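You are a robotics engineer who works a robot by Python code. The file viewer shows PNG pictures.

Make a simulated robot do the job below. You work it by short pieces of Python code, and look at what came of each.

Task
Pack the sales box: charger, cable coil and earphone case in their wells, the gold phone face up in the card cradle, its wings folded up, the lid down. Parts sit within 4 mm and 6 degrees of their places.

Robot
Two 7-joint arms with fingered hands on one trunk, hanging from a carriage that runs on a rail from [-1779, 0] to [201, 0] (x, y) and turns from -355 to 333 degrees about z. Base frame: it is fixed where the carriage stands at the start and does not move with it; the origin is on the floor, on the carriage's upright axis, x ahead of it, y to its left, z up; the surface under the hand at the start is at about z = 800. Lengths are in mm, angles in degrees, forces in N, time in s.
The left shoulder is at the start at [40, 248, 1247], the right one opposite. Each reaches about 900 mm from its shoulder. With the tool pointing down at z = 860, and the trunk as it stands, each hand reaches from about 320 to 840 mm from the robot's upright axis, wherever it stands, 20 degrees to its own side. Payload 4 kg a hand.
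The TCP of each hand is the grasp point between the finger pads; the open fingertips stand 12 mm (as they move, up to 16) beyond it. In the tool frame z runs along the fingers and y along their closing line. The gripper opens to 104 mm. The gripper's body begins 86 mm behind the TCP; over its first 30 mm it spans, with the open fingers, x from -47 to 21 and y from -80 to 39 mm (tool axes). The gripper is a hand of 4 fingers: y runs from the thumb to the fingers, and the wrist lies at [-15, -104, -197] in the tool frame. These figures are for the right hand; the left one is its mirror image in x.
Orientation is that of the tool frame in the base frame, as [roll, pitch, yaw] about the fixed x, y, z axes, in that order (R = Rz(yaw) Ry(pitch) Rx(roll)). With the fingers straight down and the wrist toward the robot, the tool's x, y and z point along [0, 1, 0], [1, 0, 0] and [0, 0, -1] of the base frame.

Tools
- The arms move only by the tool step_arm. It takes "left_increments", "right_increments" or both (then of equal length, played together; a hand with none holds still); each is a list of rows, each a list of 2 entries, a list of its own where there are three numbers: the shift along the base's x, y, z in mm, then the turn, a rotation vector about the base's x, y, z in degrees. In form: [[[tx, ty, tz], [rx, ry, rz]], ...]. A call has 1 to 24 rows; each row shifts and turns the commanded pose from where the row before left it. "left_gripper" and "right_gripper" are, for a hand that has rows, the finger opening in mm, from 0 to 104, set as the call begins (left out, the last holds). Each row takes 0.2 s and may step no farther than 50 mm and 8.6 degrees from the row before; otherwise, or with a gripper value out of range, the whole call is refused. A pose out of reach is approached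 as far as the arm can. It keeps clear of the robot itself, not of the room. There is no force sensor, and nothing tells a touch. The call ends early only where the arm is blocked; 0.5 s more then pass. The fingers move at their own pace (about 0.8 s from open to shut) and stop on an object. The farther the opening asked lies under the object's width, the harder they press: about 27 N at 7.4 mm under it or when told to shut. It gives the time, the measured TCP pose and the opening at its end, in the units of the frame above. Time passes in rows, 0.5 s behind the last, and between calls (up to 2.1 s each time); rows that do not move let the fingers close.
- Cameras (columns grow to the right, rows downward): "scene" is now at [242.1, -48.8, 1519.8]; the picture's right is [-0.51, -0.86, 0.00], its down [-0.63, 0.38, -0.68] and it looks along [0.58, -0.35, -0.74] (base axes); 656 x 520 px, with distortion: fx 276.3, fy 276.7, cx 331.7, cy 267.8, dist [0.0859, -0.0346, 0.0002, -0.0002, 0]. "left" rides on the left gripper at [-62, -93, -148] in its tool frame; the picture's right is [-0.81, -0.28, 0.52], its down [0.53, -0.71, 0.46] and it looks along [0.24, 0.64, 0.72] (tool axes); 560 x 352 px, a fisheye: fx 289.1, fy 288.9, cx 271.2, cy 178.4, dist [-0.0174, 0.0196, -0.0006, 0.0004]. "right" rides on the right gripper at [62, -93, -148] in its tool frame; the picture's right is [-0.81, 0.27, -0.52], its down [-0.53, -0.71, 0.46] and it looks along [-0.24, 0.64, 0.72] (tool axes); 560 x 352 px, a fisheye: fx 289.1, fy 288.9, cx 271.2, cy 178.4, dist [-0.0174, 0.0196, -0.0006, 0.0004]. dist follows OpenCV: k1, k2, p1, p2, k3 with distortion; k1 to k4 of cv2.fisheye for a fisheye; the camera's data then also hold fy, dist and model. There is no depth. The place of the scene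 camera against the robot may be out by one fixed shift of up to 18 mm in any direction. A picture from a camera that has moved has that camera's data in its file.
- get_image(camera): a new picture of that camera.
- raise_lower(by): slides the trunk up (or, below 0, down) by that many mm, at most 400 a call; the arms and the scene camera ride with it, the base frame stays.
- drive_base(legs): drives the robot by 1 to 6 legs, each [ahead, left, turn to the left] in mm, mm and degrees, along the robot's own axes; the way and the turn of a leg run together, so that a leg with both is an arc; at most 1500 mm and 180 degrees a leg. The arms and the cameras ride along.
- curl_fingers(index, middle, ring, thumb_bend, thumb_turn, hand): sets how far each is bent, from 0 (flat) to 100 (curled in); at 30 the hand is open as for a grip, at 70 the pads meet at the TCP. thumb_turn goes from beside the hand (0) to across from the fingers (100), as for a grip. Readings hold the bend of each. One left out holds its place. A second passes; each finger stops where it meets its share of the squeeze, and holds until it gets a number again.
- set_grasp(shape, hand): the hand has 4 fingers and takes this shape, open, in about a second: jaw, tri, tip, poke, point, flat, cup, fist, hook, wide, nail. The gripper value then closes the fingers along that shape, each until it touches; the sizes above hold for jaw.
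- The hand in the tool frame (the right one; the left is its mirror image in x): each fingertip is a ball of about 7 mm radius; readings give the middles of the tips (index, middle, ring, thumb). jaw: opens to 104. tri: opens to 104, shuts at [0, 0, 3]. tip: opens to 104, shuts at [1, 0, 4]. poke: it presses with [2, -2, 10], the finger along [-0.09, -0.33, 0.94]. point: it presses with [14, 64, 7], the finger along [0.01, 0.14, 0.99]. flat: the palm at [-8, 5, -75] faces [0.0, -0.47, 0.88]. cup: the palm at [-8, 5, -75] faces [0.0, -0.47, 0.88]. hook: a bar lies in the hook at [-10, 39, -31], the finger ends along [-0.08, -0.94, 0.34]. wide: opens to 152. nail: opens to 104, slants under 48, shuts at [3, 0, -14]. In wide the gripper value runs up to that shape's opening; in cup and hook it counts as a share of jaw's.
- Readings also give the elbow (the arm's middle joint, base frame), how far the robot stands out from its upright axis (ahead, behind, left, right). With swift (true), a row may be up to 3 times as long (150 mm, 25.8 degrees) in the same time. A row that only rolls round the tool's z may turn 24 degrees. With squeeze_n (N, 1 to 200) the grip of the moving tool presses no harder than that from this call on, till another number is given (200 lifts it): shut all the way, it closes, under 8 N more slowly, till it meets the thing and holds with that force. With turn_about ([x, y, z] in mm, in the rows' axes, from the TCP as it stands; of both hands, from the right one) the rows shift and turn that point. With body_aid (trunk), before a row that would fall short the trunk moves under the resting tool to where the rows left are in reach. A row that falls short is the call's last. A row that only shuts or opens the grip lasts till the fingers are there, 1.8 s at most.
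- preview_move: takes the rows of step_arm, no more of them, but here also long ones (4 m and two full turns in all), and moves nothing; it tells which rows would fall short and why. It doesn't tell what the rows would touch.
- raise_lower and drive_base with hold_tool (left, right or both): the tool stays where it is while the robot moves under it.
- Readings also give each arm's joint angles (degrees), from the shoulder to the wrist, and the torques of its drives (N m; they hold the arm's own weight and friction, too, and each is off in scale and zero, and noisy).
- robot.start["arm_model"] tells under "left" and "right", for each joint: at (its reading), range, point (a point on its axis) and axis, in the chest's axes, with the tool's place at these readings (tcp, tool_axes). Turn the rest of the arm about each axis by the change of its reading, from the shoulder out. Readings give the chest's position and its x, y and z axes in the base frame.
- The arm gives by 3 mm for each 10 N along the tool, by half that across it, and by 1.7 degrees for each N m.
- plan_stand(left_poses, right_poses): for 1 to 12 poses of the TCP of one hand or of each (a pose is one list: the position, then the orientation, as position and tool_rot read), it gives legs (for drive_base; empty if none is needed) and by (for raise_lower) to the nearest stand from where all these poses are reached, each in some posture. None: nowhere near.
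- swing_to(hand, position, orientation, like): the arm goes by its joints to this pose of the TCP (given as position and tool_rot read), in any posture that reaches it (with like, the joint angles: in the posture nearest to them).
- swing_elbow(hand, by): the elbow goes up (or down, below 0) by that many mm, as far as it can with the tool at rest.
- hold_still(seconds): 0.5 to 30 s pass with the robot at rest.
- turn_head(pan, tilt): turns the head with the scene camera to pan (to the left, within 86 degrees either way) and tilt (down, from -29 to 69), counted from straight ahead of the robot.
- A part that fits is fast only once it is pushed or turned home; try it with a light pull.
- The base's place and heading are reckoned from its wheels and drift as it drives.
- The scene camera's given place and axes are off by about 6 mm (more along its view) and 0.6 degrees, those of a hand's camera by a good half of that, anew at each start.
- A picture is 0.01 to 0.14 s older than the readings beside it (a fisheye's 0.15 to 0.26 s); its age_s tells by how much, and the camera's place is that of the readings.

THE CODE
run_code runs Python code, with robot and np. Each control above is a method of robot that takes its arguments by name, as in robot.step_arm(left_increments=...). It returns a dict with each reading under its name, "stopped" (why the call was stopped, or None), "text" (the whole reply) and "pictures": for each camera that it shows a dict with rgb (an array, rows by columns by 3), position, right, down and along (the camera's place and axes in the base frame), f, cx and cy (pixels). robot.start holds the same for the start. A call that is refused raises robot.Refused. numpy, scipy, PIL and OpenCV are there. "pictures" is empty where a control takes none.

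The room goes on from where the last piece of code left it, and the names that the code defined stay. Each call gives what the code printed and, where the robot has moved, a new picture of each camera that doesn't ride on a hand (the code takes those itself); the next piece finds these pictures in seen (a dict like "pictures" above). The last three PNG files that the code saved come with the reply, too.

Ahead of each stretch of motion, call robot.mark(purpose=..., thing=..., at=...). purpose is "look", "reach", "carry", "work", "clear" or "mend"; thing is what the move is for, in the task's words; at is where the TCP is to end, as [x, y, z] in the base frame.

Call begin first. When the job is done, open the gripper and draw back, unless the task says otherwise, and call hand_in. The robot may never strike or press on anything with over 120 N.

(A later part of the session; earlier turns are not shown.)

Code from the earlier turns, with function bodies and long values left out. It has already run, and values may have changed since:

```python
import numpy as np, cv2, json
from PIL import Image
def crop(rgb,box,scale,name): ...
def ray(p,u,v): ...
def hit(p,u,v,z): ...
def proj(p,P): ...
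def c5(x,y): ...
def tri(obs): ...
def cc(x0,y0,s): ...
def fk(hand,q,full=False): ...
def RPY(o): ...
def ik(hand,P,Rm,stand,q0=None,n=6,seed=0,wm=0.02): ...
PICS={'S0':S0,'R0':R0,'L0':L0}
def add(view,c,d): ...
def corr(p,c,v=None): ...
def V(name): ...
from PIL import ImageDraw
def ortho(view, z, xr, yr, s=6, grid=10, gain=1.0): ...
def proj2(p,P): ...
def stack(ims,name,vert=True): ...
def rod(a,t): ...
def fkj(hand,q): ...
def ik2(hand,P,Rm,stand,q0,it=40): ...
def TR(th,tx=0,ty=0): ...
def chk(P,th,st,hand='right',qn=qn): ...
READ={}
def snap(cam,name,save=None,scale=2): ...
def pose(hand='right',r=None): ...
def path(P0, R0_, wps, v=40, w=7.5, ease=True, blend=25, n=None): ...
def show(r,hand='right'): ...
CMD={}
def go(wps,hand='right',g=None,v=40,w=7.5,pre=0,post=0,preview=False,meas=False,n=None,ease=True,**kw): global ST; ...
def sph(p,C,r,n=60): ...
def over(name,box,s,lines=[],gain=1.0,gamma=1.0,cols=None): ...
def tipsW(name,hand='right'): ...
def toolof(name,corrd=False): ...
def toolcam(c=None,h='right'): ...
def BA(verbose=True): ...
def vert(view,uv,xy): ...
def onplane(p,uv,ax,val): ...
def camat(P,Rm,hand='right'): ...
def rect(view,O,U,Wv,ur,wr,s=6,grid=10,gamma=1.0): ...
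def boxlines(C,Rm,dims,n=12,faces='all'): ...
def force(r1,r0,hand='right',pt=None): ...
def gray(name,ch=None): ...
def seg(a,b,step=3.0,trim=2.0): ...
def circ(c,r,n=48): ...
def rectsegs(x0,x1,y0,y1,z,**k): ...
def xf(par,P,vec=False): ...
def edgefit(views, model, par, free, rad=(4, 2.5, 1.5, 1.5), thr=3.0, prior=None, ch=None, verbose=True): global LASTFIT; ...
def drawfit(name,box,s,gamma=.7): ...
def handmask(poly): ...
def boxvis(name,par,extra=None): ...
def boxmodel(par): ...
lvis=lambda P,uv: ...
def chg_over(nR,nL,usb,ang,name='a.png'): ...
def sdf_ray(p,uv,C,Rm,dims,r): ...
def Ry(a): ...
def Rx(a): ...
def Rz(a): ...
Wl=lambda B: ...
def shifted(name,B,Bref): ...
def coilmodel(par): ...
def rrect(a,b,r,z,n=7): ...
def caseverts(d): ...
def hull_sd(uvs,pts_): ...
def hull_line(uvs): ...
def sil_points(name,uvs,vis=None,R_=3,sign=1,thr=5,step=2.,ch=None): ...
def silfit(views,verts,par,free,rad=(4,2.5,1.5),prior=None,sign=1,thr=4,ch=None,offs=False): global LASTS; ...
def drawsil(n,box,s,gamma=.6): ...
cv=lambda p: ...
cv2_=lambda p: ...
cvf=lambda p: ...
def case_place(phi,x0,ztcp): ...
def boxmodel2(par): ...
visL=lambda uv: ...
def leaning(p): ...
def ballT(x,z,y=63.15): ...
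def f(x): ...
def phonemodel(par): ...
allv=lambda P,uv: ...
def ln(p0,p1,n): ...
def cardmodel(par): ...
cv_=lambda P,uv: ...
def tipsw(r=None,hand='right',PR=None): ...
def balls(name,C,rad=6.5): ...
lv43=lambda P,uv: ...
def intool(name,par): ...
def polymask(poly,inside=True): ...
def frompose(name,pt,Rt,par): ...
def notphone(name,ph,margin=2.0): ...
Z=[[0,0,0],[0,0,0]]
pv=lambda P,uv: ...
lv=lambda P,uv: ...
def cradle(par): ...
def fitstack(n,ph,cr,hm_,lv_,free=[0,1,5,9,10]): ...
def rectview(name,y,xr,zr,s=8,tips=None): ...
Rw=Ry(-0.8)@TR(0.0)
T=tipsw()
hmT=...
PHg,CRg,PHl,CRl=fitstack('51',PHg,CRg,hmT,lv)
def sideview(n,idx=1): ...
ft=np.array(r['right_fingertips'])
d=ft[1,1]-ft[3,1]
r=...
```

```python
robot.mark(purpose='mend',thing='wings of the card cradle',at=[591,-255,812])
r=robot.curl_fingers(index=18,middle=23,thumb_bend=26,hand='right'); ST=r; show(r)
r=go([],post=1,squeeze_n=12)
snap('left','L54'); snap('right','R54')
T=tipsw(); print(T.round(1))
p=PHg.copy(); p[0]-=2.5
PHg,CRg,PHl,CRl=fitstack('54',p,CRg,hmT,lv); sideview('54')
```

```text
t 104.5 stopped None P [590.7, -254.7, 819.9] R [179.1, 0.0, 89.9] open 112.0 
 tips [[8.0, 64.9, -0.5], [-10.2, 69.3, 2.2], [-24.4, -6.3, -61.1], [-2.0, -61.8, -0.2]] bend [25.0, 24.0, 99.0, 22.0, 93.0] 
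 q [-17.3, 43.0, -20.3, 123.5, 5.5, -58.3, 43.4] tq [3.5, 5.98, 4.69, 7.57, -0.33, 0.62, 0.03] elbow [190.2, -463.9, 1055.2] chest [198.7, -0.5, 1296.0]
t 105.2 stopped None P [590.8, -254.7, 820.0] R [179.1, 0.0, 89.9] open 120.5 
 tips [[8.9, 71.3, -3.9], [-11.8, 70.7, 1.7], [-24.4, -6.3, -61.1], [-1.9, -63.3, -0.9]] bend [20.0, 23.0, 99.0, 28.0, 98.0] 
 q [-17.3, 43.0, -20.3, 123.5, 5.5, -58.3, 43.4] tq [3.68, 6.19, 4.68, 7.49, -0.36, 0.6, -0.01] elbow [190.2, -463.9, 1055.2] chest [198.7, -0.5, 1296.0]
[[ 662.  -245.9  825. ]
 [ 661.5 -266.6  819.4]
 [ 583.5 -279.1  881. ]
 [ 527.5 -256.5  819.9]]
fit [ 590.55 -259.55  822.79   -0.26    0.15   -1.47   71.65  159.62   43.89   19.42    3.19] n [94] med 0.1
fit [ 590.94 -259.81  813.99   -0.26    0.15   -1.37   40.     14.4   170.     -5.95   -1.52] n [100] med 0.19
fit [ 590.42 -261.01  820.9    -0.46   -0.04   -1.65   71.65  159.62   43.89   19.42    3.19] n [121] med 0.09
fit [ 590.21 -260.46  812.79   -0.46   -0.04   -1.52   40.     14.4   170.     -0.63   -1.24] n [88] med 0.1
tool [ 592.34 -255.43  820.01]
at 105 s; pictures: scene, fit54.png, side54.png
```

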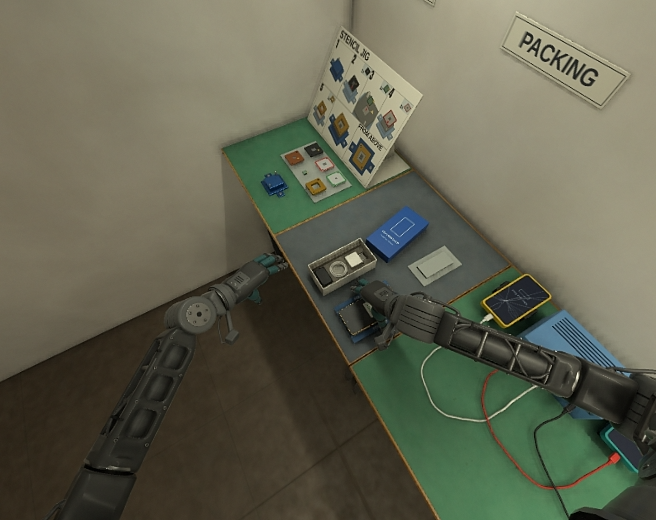

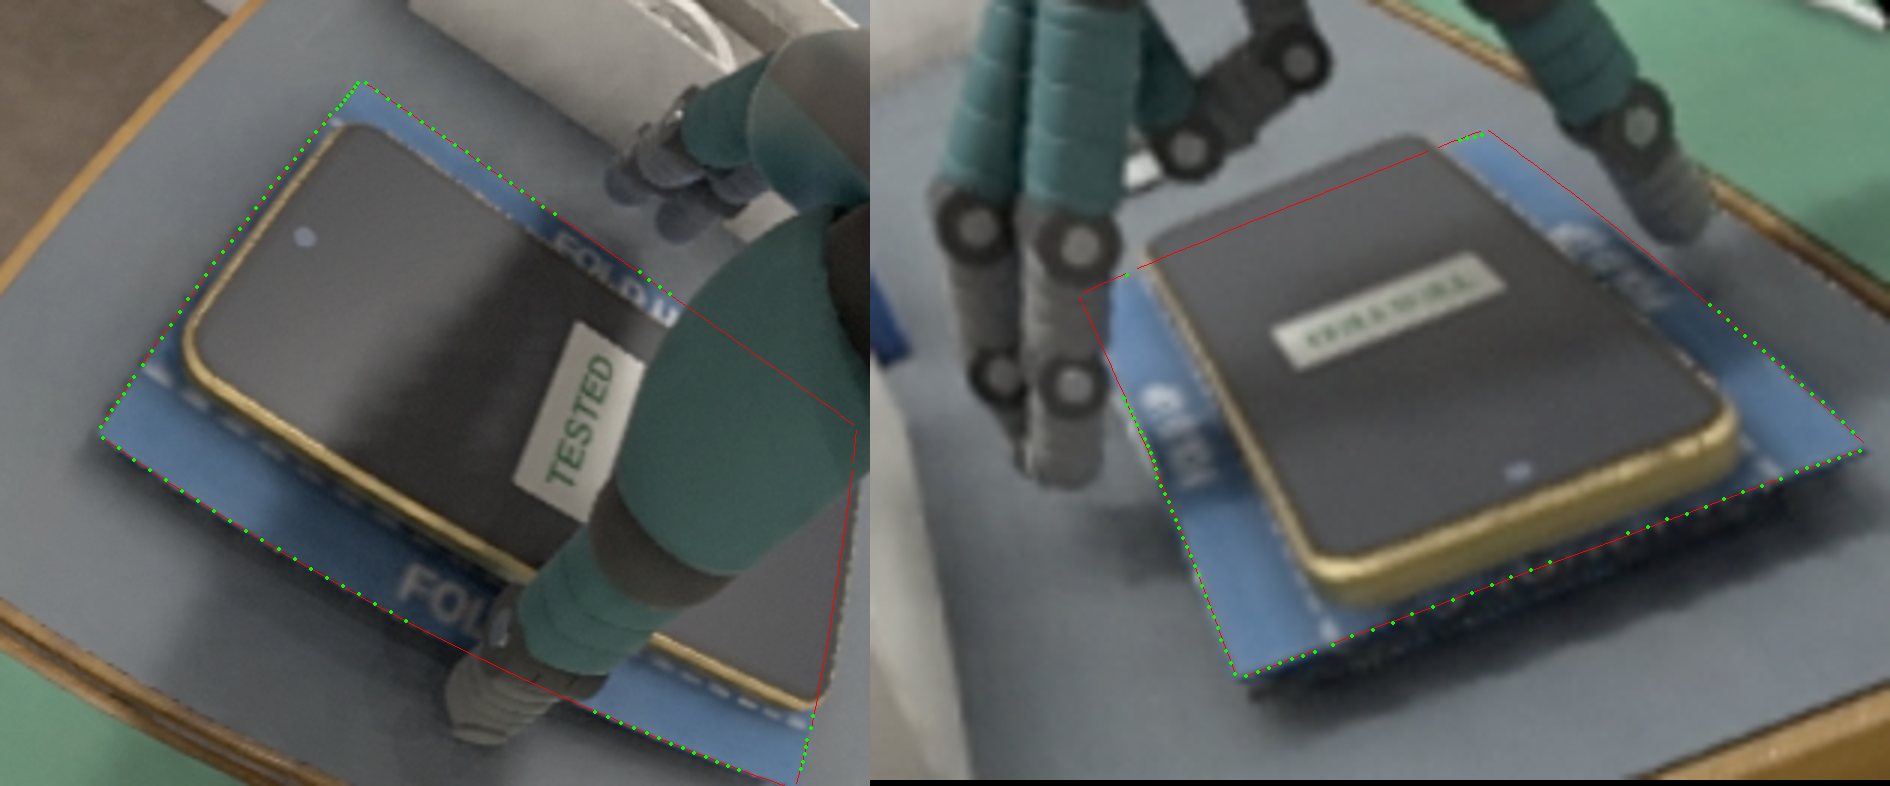

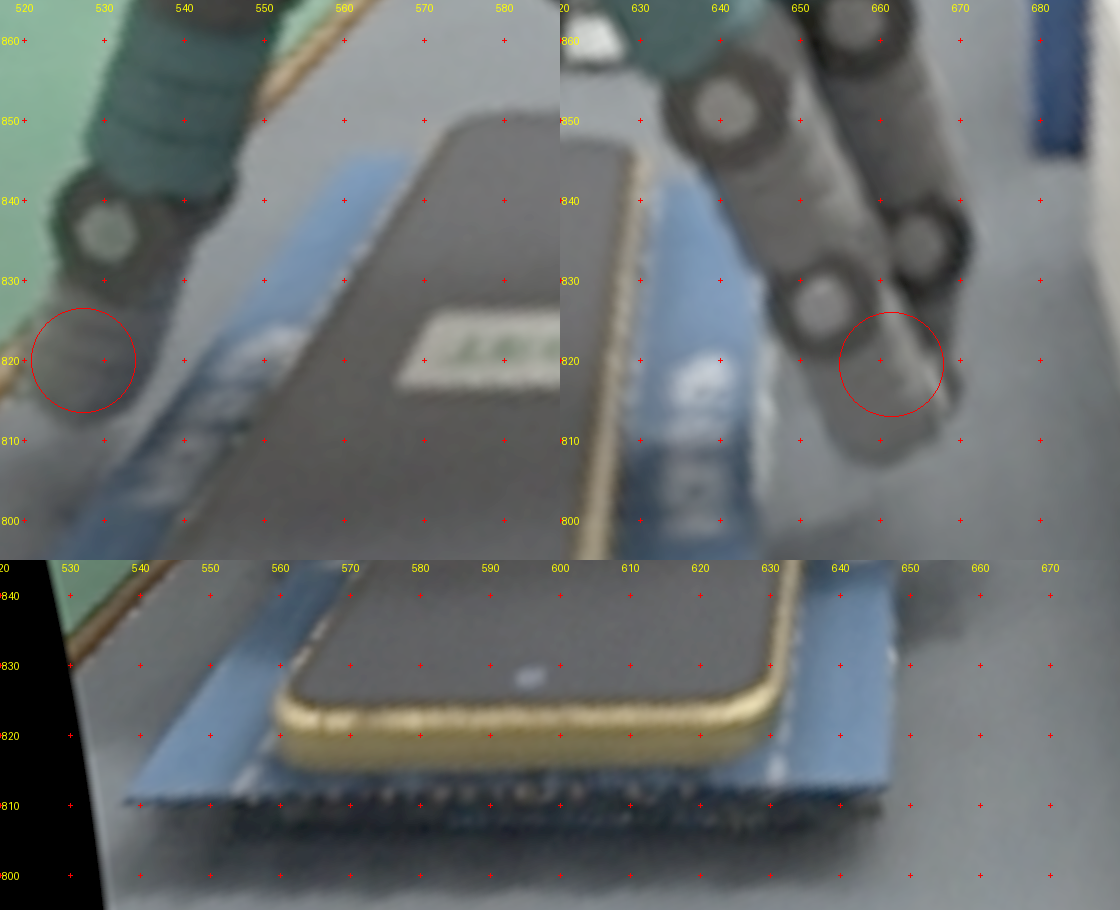

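```python
Rw=Ry(-0.8)@TR(1.0)
r=go([((590.3,-256.8,817.5),Rw),((590.3,-256.8,812.2),Rw)],v=5,n=3,post=1)
robot.mark(purpose='work',thing='wings of the card cradle',at=[591,-257,820])
r=robot.curl_fingers(middle=27.5,thumb_bend=39,hand='right'); ST=r; show(r)
snap('left','L55'); snap('right','R55')
T=tipsw(); print(T.round(1))
p=PHg.copy(); p[0]+=4
PHg,CRg,PHl,CRl=fitstack('55',p,CRg,hmT,lv); sideview('55')
```

```text
t 106.3 stopped None P [589.8, -258.4, 812.4] R [179.1, 0.1, 90.9] open 122.3 
 tips [[8.0, 75.2, -5.0], [-11.8, 70.7, 1.7], [-24.4, -6.3, -61.1], [-1.9, -63.3, -0.9]] bend [18.0, 23.0, 99.0, 28.0, 98.0] 
 q [-17.9, 43.6, -20.3, 122.6, 5.8, -56.4, 42.9] tq [3.47, 6.11, 4.84, 7.72, -0.32, 0.57, 0.03] elbow [190.0, -465.6, 1056.7] chest [198.7, -0.5, 1296.0]
t 107.3 stopped None P [589.7, -258.3, 812.6] R [179.1, 0.0, 90.9] open 123.9 
 tips [[7.7, 76.6, -5.4], [-11.4, 64.8, 2.8], [-24.4, -6.3, -61.1], [1.3, -63.8, 1.3]] bend [17.0, 27.0, 99.0, 30.0, 97.0] 
 q [-17.9, 43.6, -20.3, 122.7, 5.8, -56.4, 42.9] tq [3.74, 6.11, 4.96, 7.29, -0.36, 0.63, 0.04] elbow [190.0, -465.6, 1056.7] chest [198.6, -0.5, 1296.0]
[[ 666.1 -249.4  819.2]
 [ 654.7 -268.7  810.8]
 [ 582.8 -282.8  873.6]
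 [ 525.9 -258.   810.3]]
fit [ 591.   -259.24  822.6    -0.24    0.14   -1.73   71.65  159.62   43.89   19.42    3.19] n [91] med 0.1
fit [ 591.41 -259.44  813.8    -0.24    0.14   -1.63   40.     14.4   170.     -5.22   -1.73] n [98] med 0.11
fit [ 590.63 -261.05  820.95   -0.48   -0.06   -1.89   71.65  159.62   43.89   19.42    3.19] n [121] med 0.09
fit [ 590.6  -260.53  812.84   -0.48   -0.06   -1.57   40.     14.4   170.     -0.34   -1.39] n [85] med 0.1
tool [ 590.06 -257.63  812.68]
at 107 s; pictures: scene, fit55.png, side55.png
```

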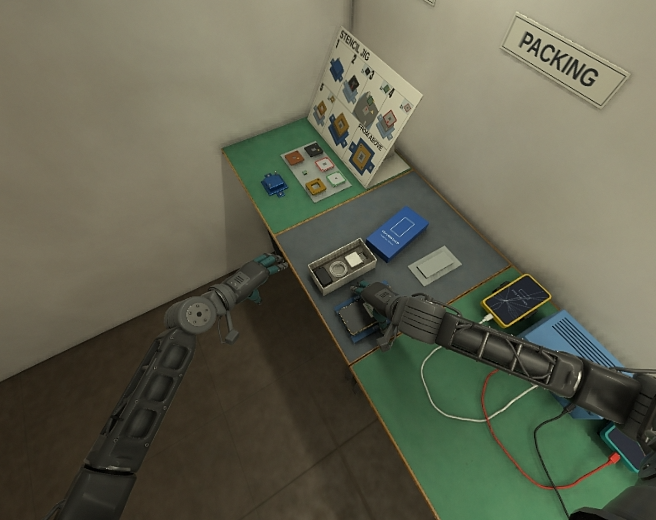

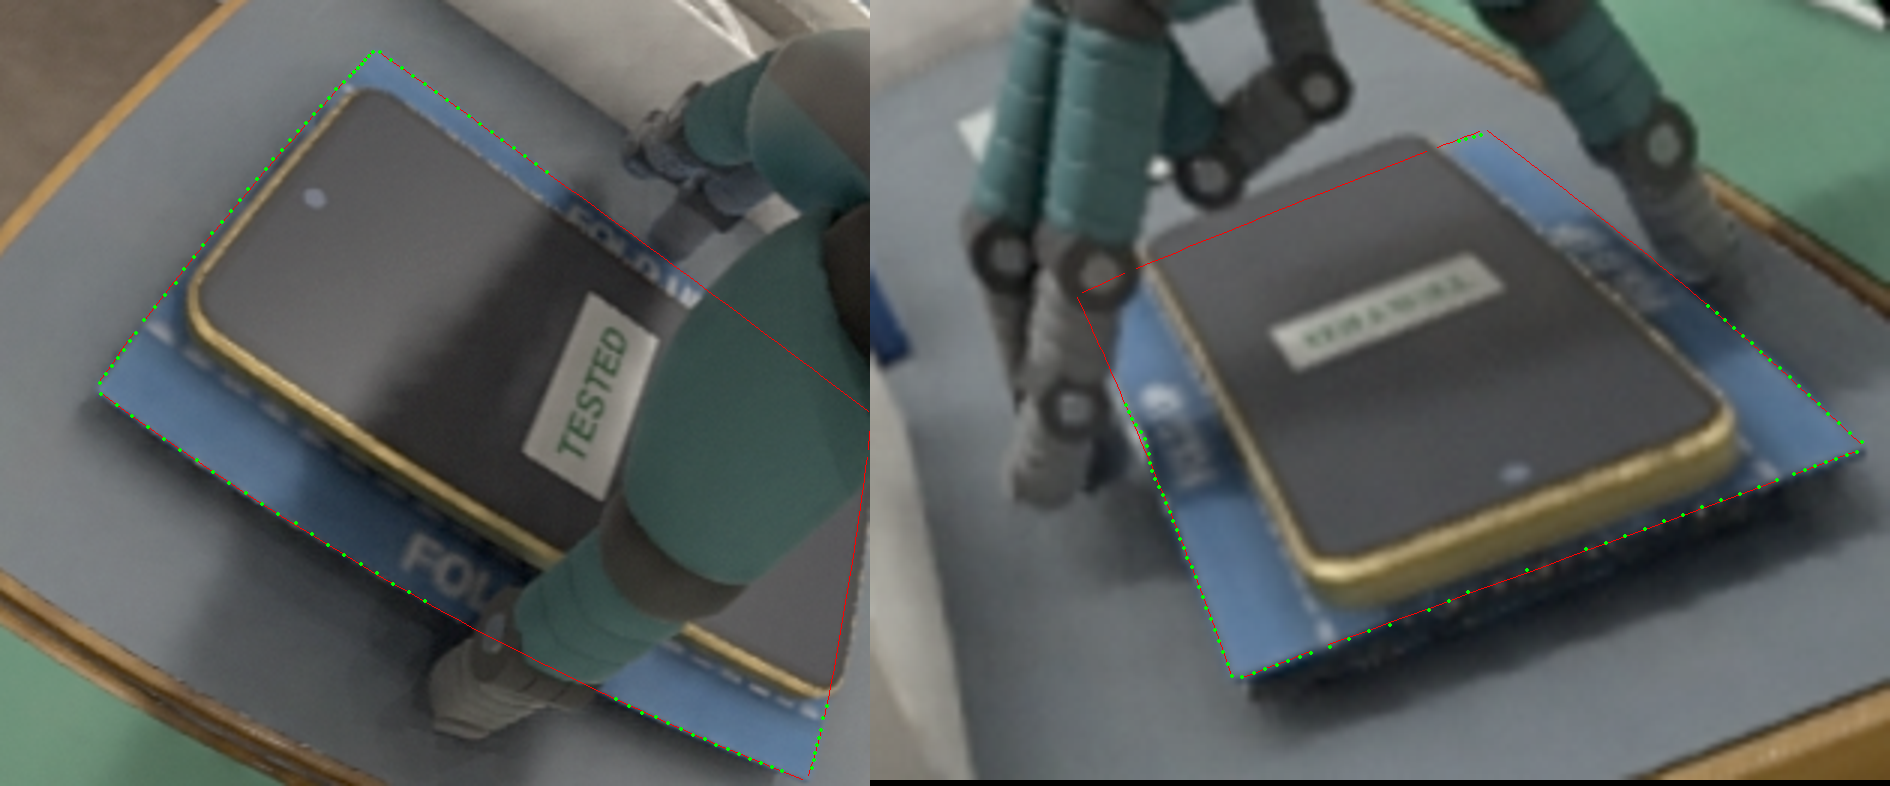

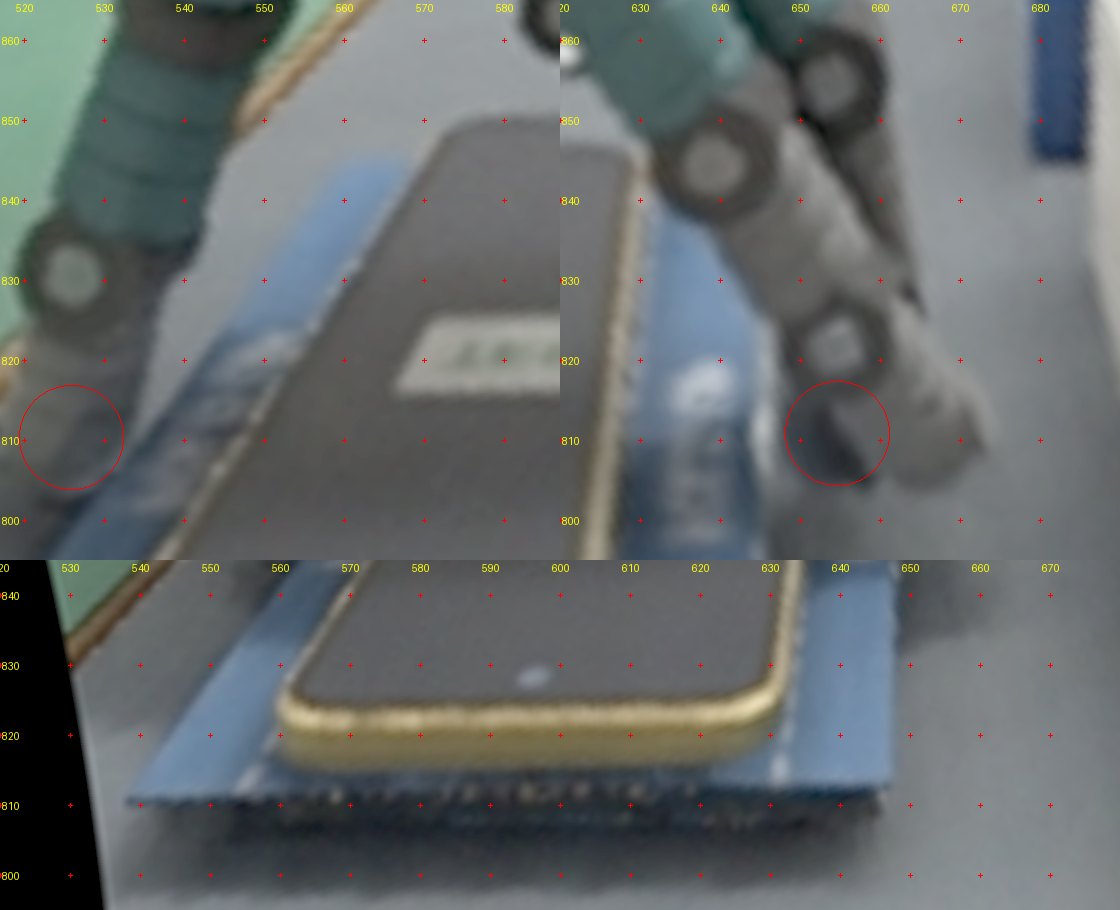

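```python
T=tipsw(); c=T[3]
foot=np.array([[c[0],c[1],801.5]])
def marks(name):
    v=V(name); L=balls(name,[c]); L.append(proj2(v,np.array([c,foot[0]])))
    t=np.linspace(0,2*np.pi,30); L.append(proj2(v,foot+4*np.stack([np.cos(t),np.sin(t),0*t],1))); return L
def enh(name,box,s,lines):
    im=Image.fromarray(PICS[name]['rgb']).crop(box); a=np.array(im).astype(float); lo,hi=np.percentile(a,1),np.percentile(a,90)
    a=np.clip((a-lo)/(hi-lo),0,1)*255; im=Image.fromarray(a.astype(np.uint8)).resize((im.width*s,im.height*s),Image.BICUBIC); d=ImageDraw.Draw(im)
    for L in lines:
        q=(np.array(L)-box[:2]+.5)*s-.5; d.line([tuple(a) for a in q],fill=(255,0,0),width=1)
    return im
stack([enh('L55',(505,35,550,85),16,marks('L55')),enh('R55',(200,285,280,350),12,marks('R55'))],'th55.png',False)
for k in ['R51','R52','R53','R54','R55']: print(k,READ[k]['right_joint torques'],READ[k]['right_fingertips'][3],READ[k]['right_position'])
```

```text
R51 [3.01, 6.53, 4.95, 7.59, -0.26, 0.63, 0.06] [-2.0, -65.9, -0.8] [592.7, -256.2, 812.4]
R52 [3.95, 6.2, 4.49, 7.3, -0.27, 0.54, 0.0] [-0.7, -61.2, 1.5] [592.6, -256.4, 812.2]
R53 [3.84, 6.61, 4.74, 7.66, -0.3, 0.53, 0.02] [-0.4, -58.3, 1.2] [590.7, -254.7, 820.1]
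R54 [3.68, 6.19, 4.68, 7.49, -0.36, 0.6, -0.01] [-1.9, -63.3, -0.9] [590.8, -254.7, 820.0]
R55 [3.74, 6.11, 4.96, 7.29, -0.36, 0.63, 0.04] [1.3, -63.8, 1.3] [589.7, -258.3, 812.6]
at 107 s; pictures: th55.png
```

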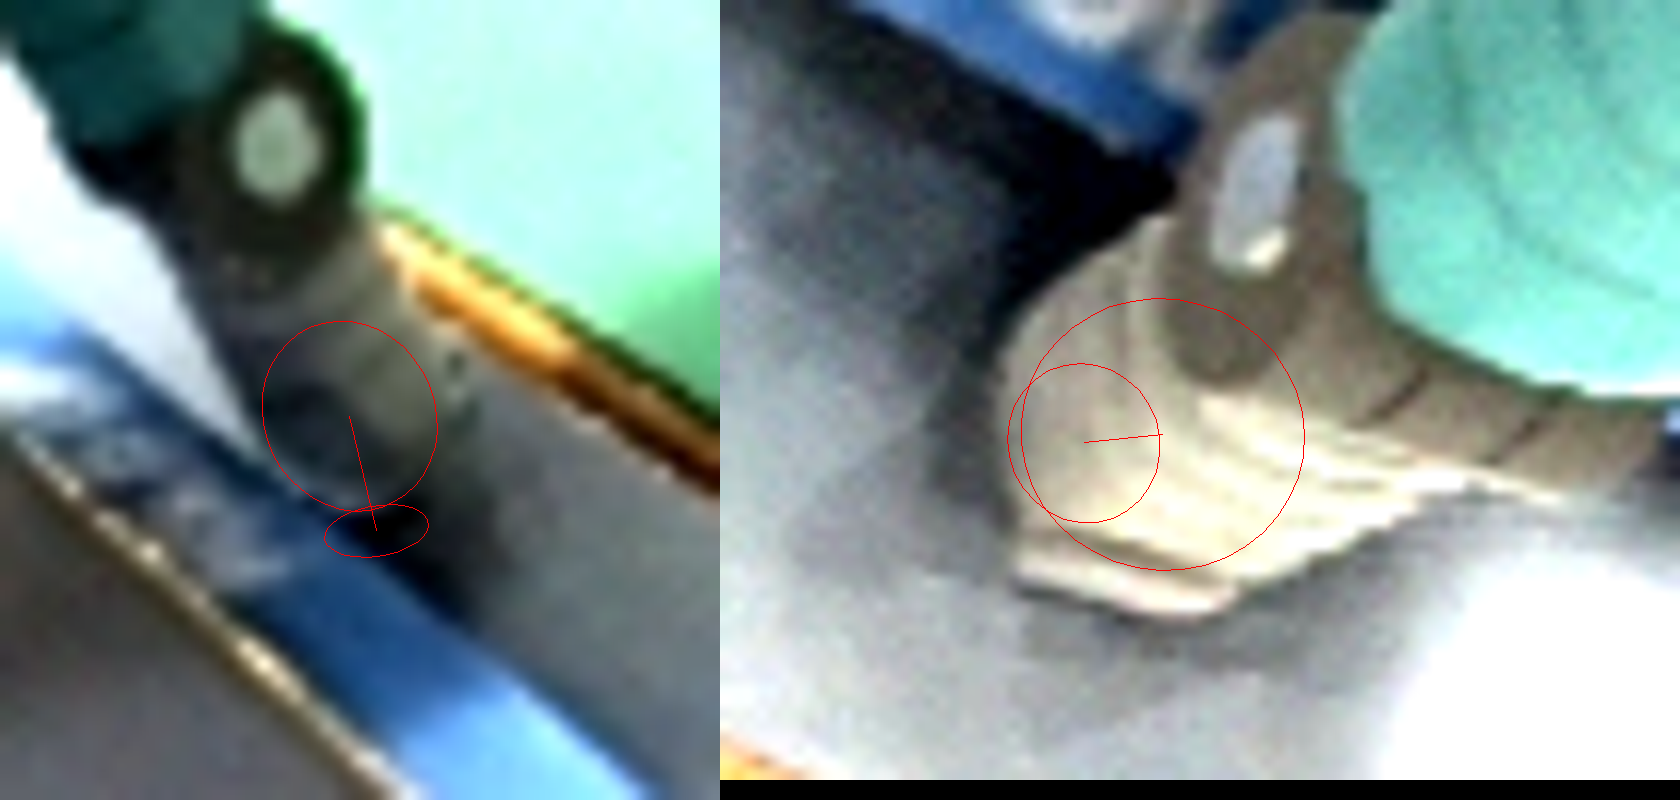

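```python
Rw=Ry(0.1)@TR(1.0)
r=go([((590.3,-256.8,813.2),Rw)],n=1)
r=robot.curl_fingers(thumb_bend=39,hand='right'); ST=r; show(r)
snap('left','L56'); snap('right','R56')
T=tipsw(); print(T.round(1))
p=PHg.copy(); p[0]+=3
PHg,CRg,PHl,CRl=fitstack('56',p,CRg,hmT,lv); sideview('56')
```

```text
t 107.8 stopped None P [589.2, -257.6, 813.8] R [179.9, 0.2, 91.0] open 123.4 
 tips [[7.7, 76.6, -5.4], [-11.4, 64.8, 2.8], [-24.4, -6.3, -61.1], [2.1, -62.9, 1.6]] bend [17.0, 27.0, 99.0, 30.0, 96.0] 
 q [-17.4, 43.7, -20.5, 122.7, 6.6, -57.4, 42.5] tq [3.81, 6.66, 4.79, 7.38, -0.28, 0.52, -0.02] elbow [192.0, -463.7, 1054.7] chest [198.8, -0.5, 1296.0]
t 109.1 stopped None P [589.1, -257.7, 813.8] R [179.9, 0.2, 91.0] open 124.0 
 tips [[7.7, 76.6, -5.4], [-11.4, 64.8, 2.8], [-24.4, -6.3, -61.1], [-1.1, -63.2, -0.7]] bend [17.0, 27.0, 99.0, 13.0, 97.0] 
 q [-17.4, 43.7, -20.5, 122.7, 6.6, -57.4, 42.5] tq [3.45, 6.19, 4.81, 7.3, -0.33, 0.59, 0.02] elbow [192.0, -463.7, 1054.7] chest [198.7, -0.5, 1296.0]
[[ 665.5 -248.6  819.3]
 [ 654.1 -268.   811.2]
 [ 583.1 -282.   875. ]
 [ 525.9 -259.9  814.4]]
fit [ 591.14 -258.42  821.89   -0.22    0.07   -1.8    71.65  159.62   43.89   19.42    3.19] n [91] med 0.1
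fit [ 591.55 -258.66  813.09   -0.22    0.07   -1.72   40.     14.4   170.     -5.98   -2.13] n [98] med 0.2
fit [ 590.91 -260.64  821.05   -0.44    0.01   -1.88   71.65  159.62   43.89   19.42    3.19] n [122] med 0.1
fit [ 590.83 -260.13  812.94   -0.44    0.01   -1.61   40.     14.4   170.     -1.31   -1.32] n [87] med 0.11
tool [ 589.94 -257.    812.86]
at 109 s; pictures: scene, fit56.png, side56.png
```

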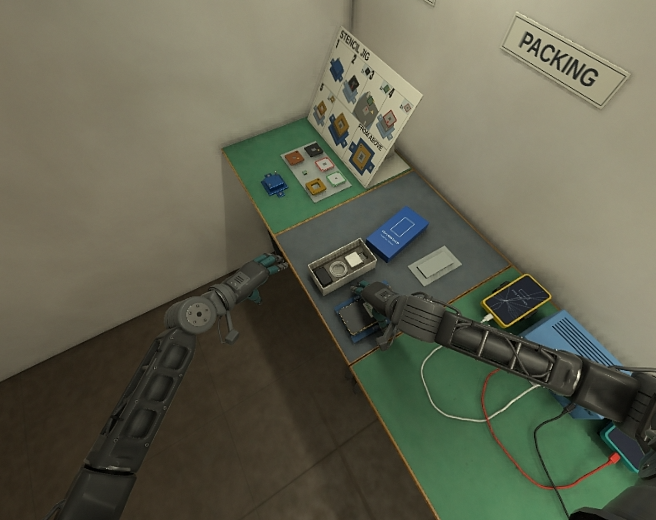

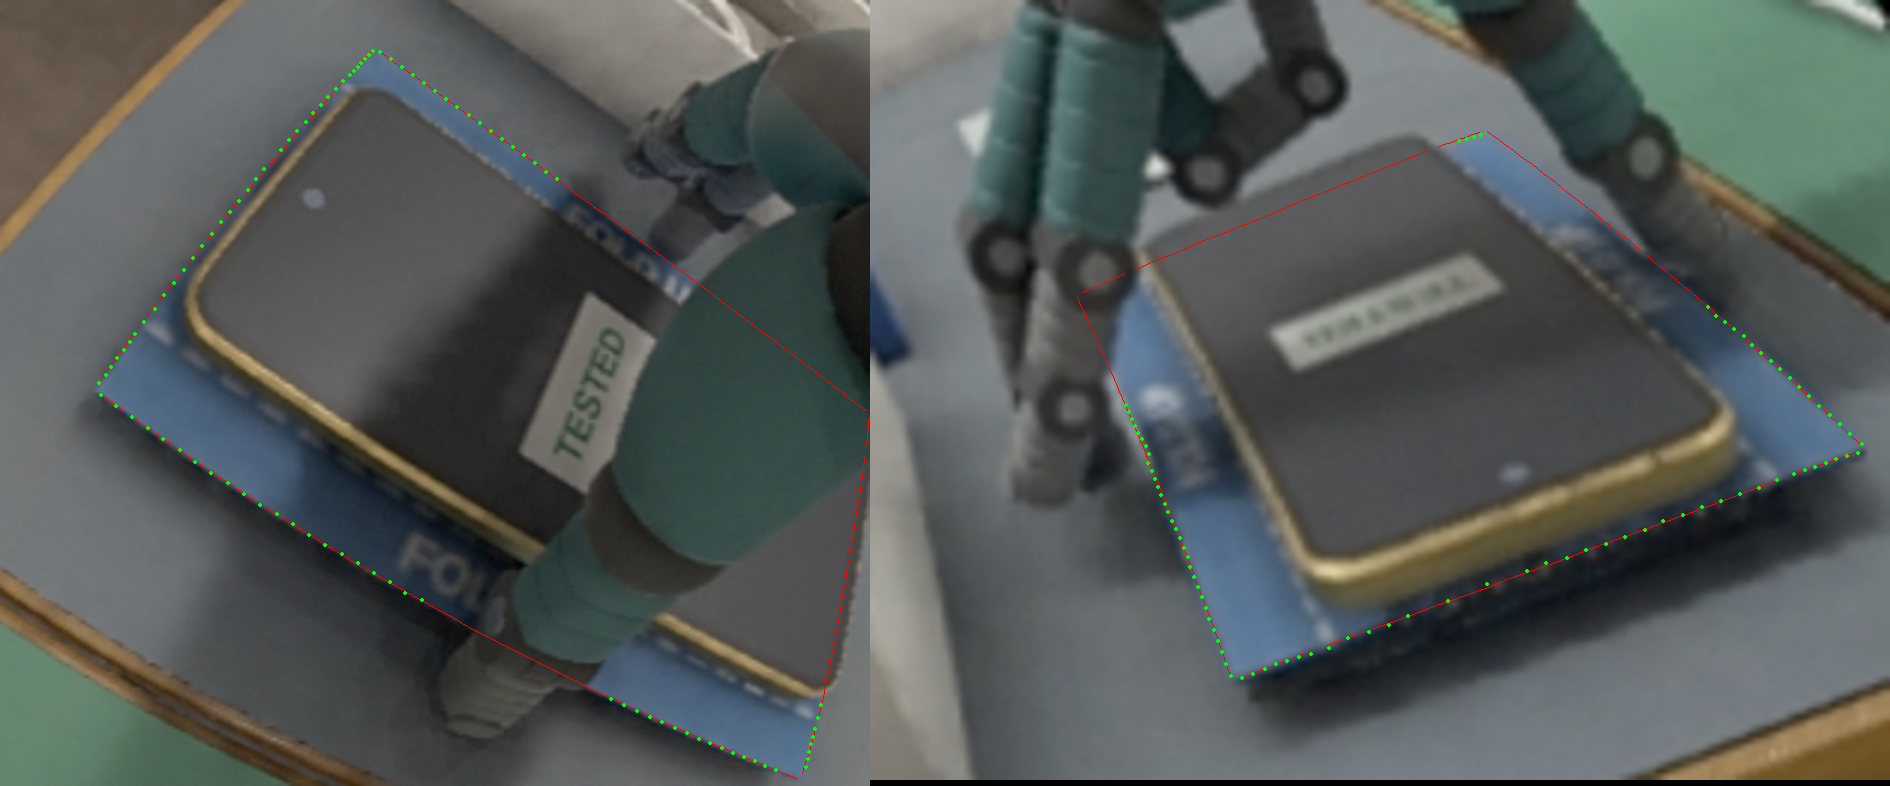

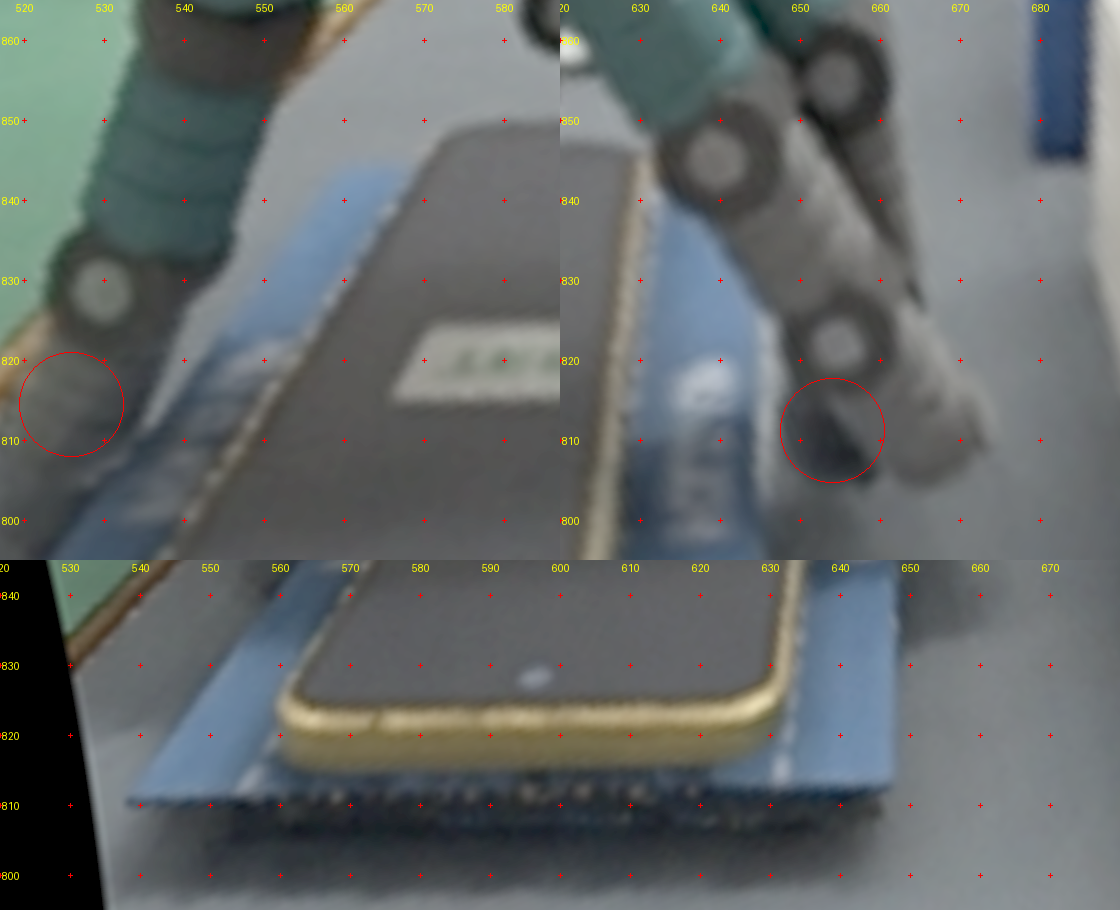

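```python
r=robot.get_image(camera='left'); print([k for k in r.keys()]); print(r['text'][:1500])
snap('left','L57'); snap('right','R57')
print(np.abs(PICS['L57']['rgb'].astype(float)-PICS['L56']['rgb'])[10:80,485:545].mean(), np.abs(PICS['R57']['rgb'].astype(float)-PICS['R56']['rgb'])[200:345,200:380].mean())
stack([enh(n,(490,15,545,85),10,[]) for n in ['L54','L55','L56','L57']],'th57.png',False)
stack([enh(n,(205,270,305,350),6,[]) for n in ['R54','R55','R56','R57']],'th57r.png',False)
```

```text
['stopped', 'text', 'taken', 'pictures']
taken
4.941190476190476 0.8220817369093231
at 109 s; pictures: none, as the robot has not moved
```

View /workdir/runs/start0/th57.png

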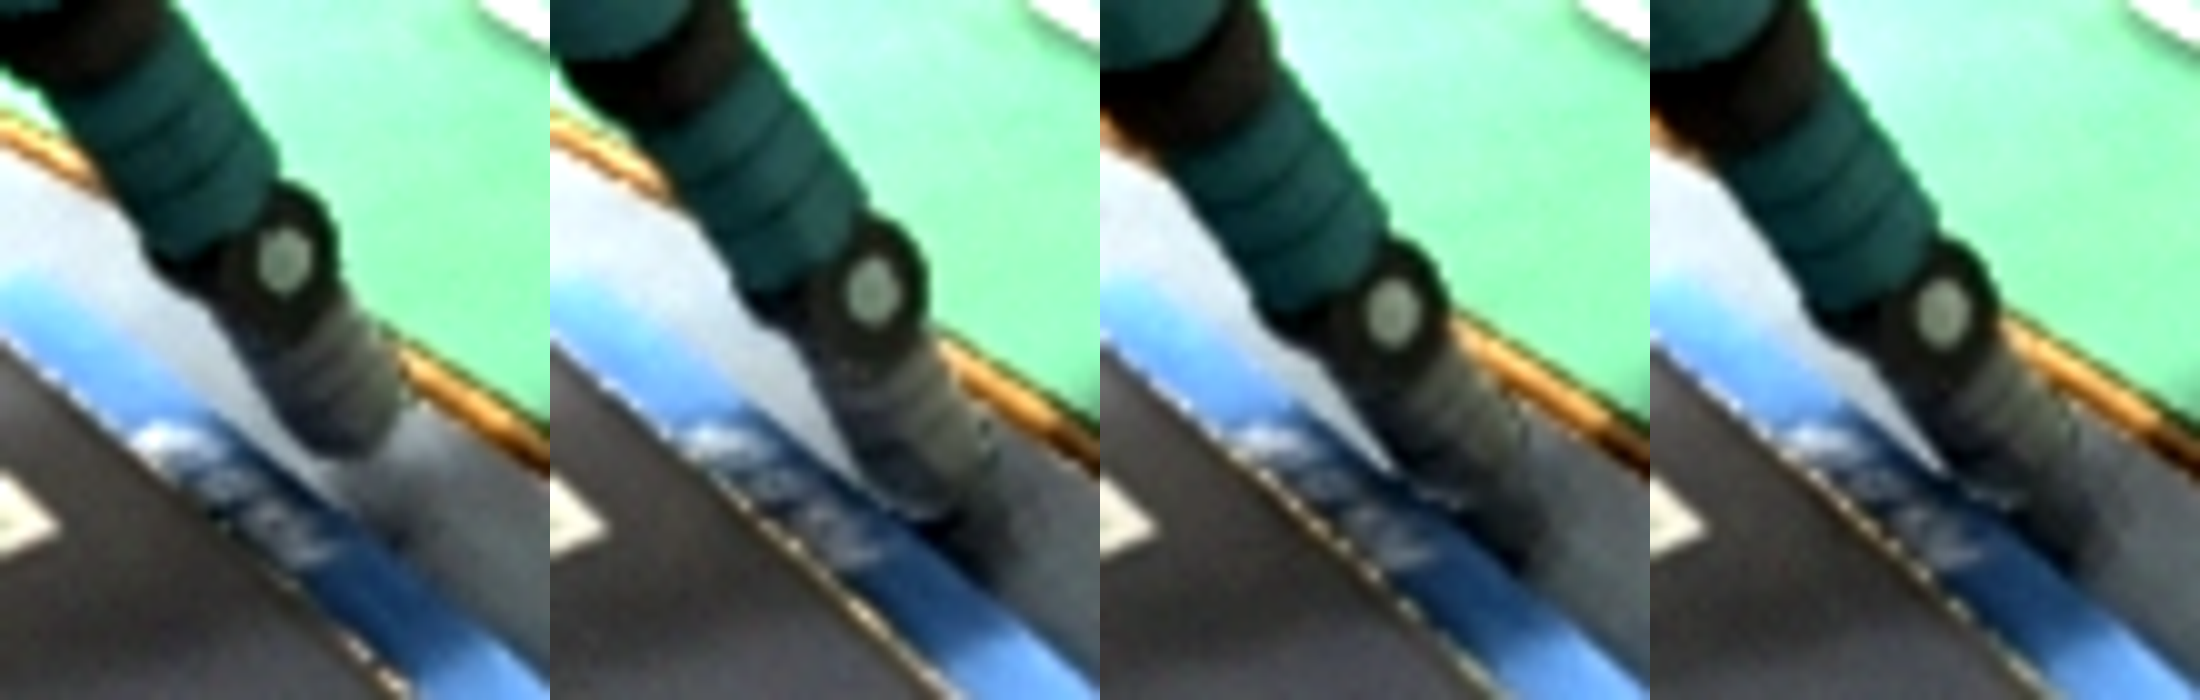

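View /workdir/runs/start0/th57r.png

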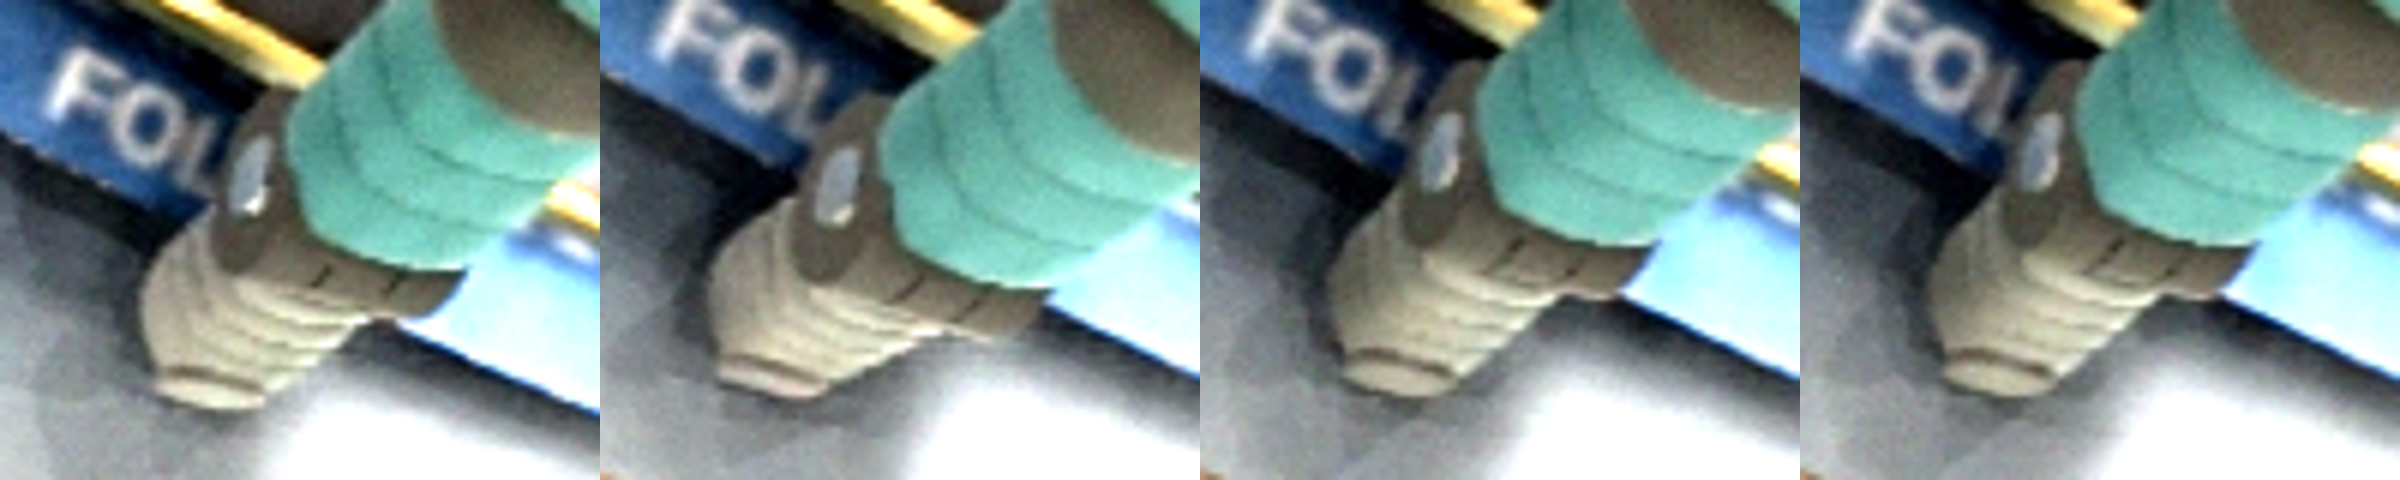

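```python
r=robot.curl_fingers(thumb_bend=28,hand='right'); ST=r; show(r)
Rw=Ry(-0.7)@TR(1.0)
r=go([((590.5,-256.8,812.7),Rw),((597.5,-256.8,812.7),Rw)],v=2.5,w=1,n=4,post=1)
snap('left','L58'); snap('right','R58')
T=tipsw(); print(T.round(1))
p=PHg.copy(); p[0]+=4
PHg,CRg,PHl,CRl=fitstack('58',p,CRg,hmT,lv); sideview('58')
```

```text
t 110.0 stopped None P [589.1, -257.7, 813.8] R [179.9, 0.2, 91.0] open 122.3 
 tips [[7.7, 76.6, -5.4], [-11.4, 64.8, 2.8], [-24.4, -6.3, -61.1], [-2.3, -61.5, 0.8]] bend [17.0, 27.0, 99.0, 19.0, 97.0] 
 q [-17.4, 43.7, -20.5, 122.7, 6.6, -57.4, 42.5] tq [3.56, 6.27, 4.84, 7.38, -0.34, 0.62, 0.02] elbow [192.0, -463.7, 1054.7] chest [198.7, -0.5, 1296.0]
t 111.2 stopped None P [595.7, -257.1, 814.0] R [179.2, 0.0, 90.9] open 122.9 
 tips [[7.7, 76.6, -5.4], [-11.4, 64.8, 2.8], [-24.4, -6.3, -61.1], [-0.7, -61.8, 1.5]] bend [17.0, 27.0, 99.0, 16.0, 97.0] 
 q [-16.5, 43.2, -20.7, 121.8, 6.5, -56.7, 42.3] tq [4.12, 5.87, 4.88, 7.18, -0.43, 0.63, 0.01] elbow [193.3, -461.2, 1056.5] chest [198.5, -0.5, 1296.0]
[[ 672.1 -248.2  820.5]
 [ 660.7 -267.5  812.1]
 [ 588.9 -281.6  875. ]
 [ 533.9 -258.8  811.6]]
fit [ 594.51 -257.46  823.22   -0.15    0.09   -1.38   71.65  159.62   43.89   19.42    3.19] n [92] med 0.1
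fit [ 595.01 -257.67  814.42   -0.15    0.09   -1.3    40.     14.4   170.     -6.93   -2.66] n [96] med 0.2
fit [ 594.01 -260.09  821.01   -0.44   -0.02   -0.73   71.65  159.62   43.89   19.42    3.19] n [130] med 0.1
fit [ 594.1  -259.65  812.91   -0.44   -0.02   -0.26   40.     14.4   170.     -1.1    -1.01] n [86] med 0.11
tool [ 595.6  -256.76  813.91]
at 111 s; pictures: scene, fit58.png, side58.png
```

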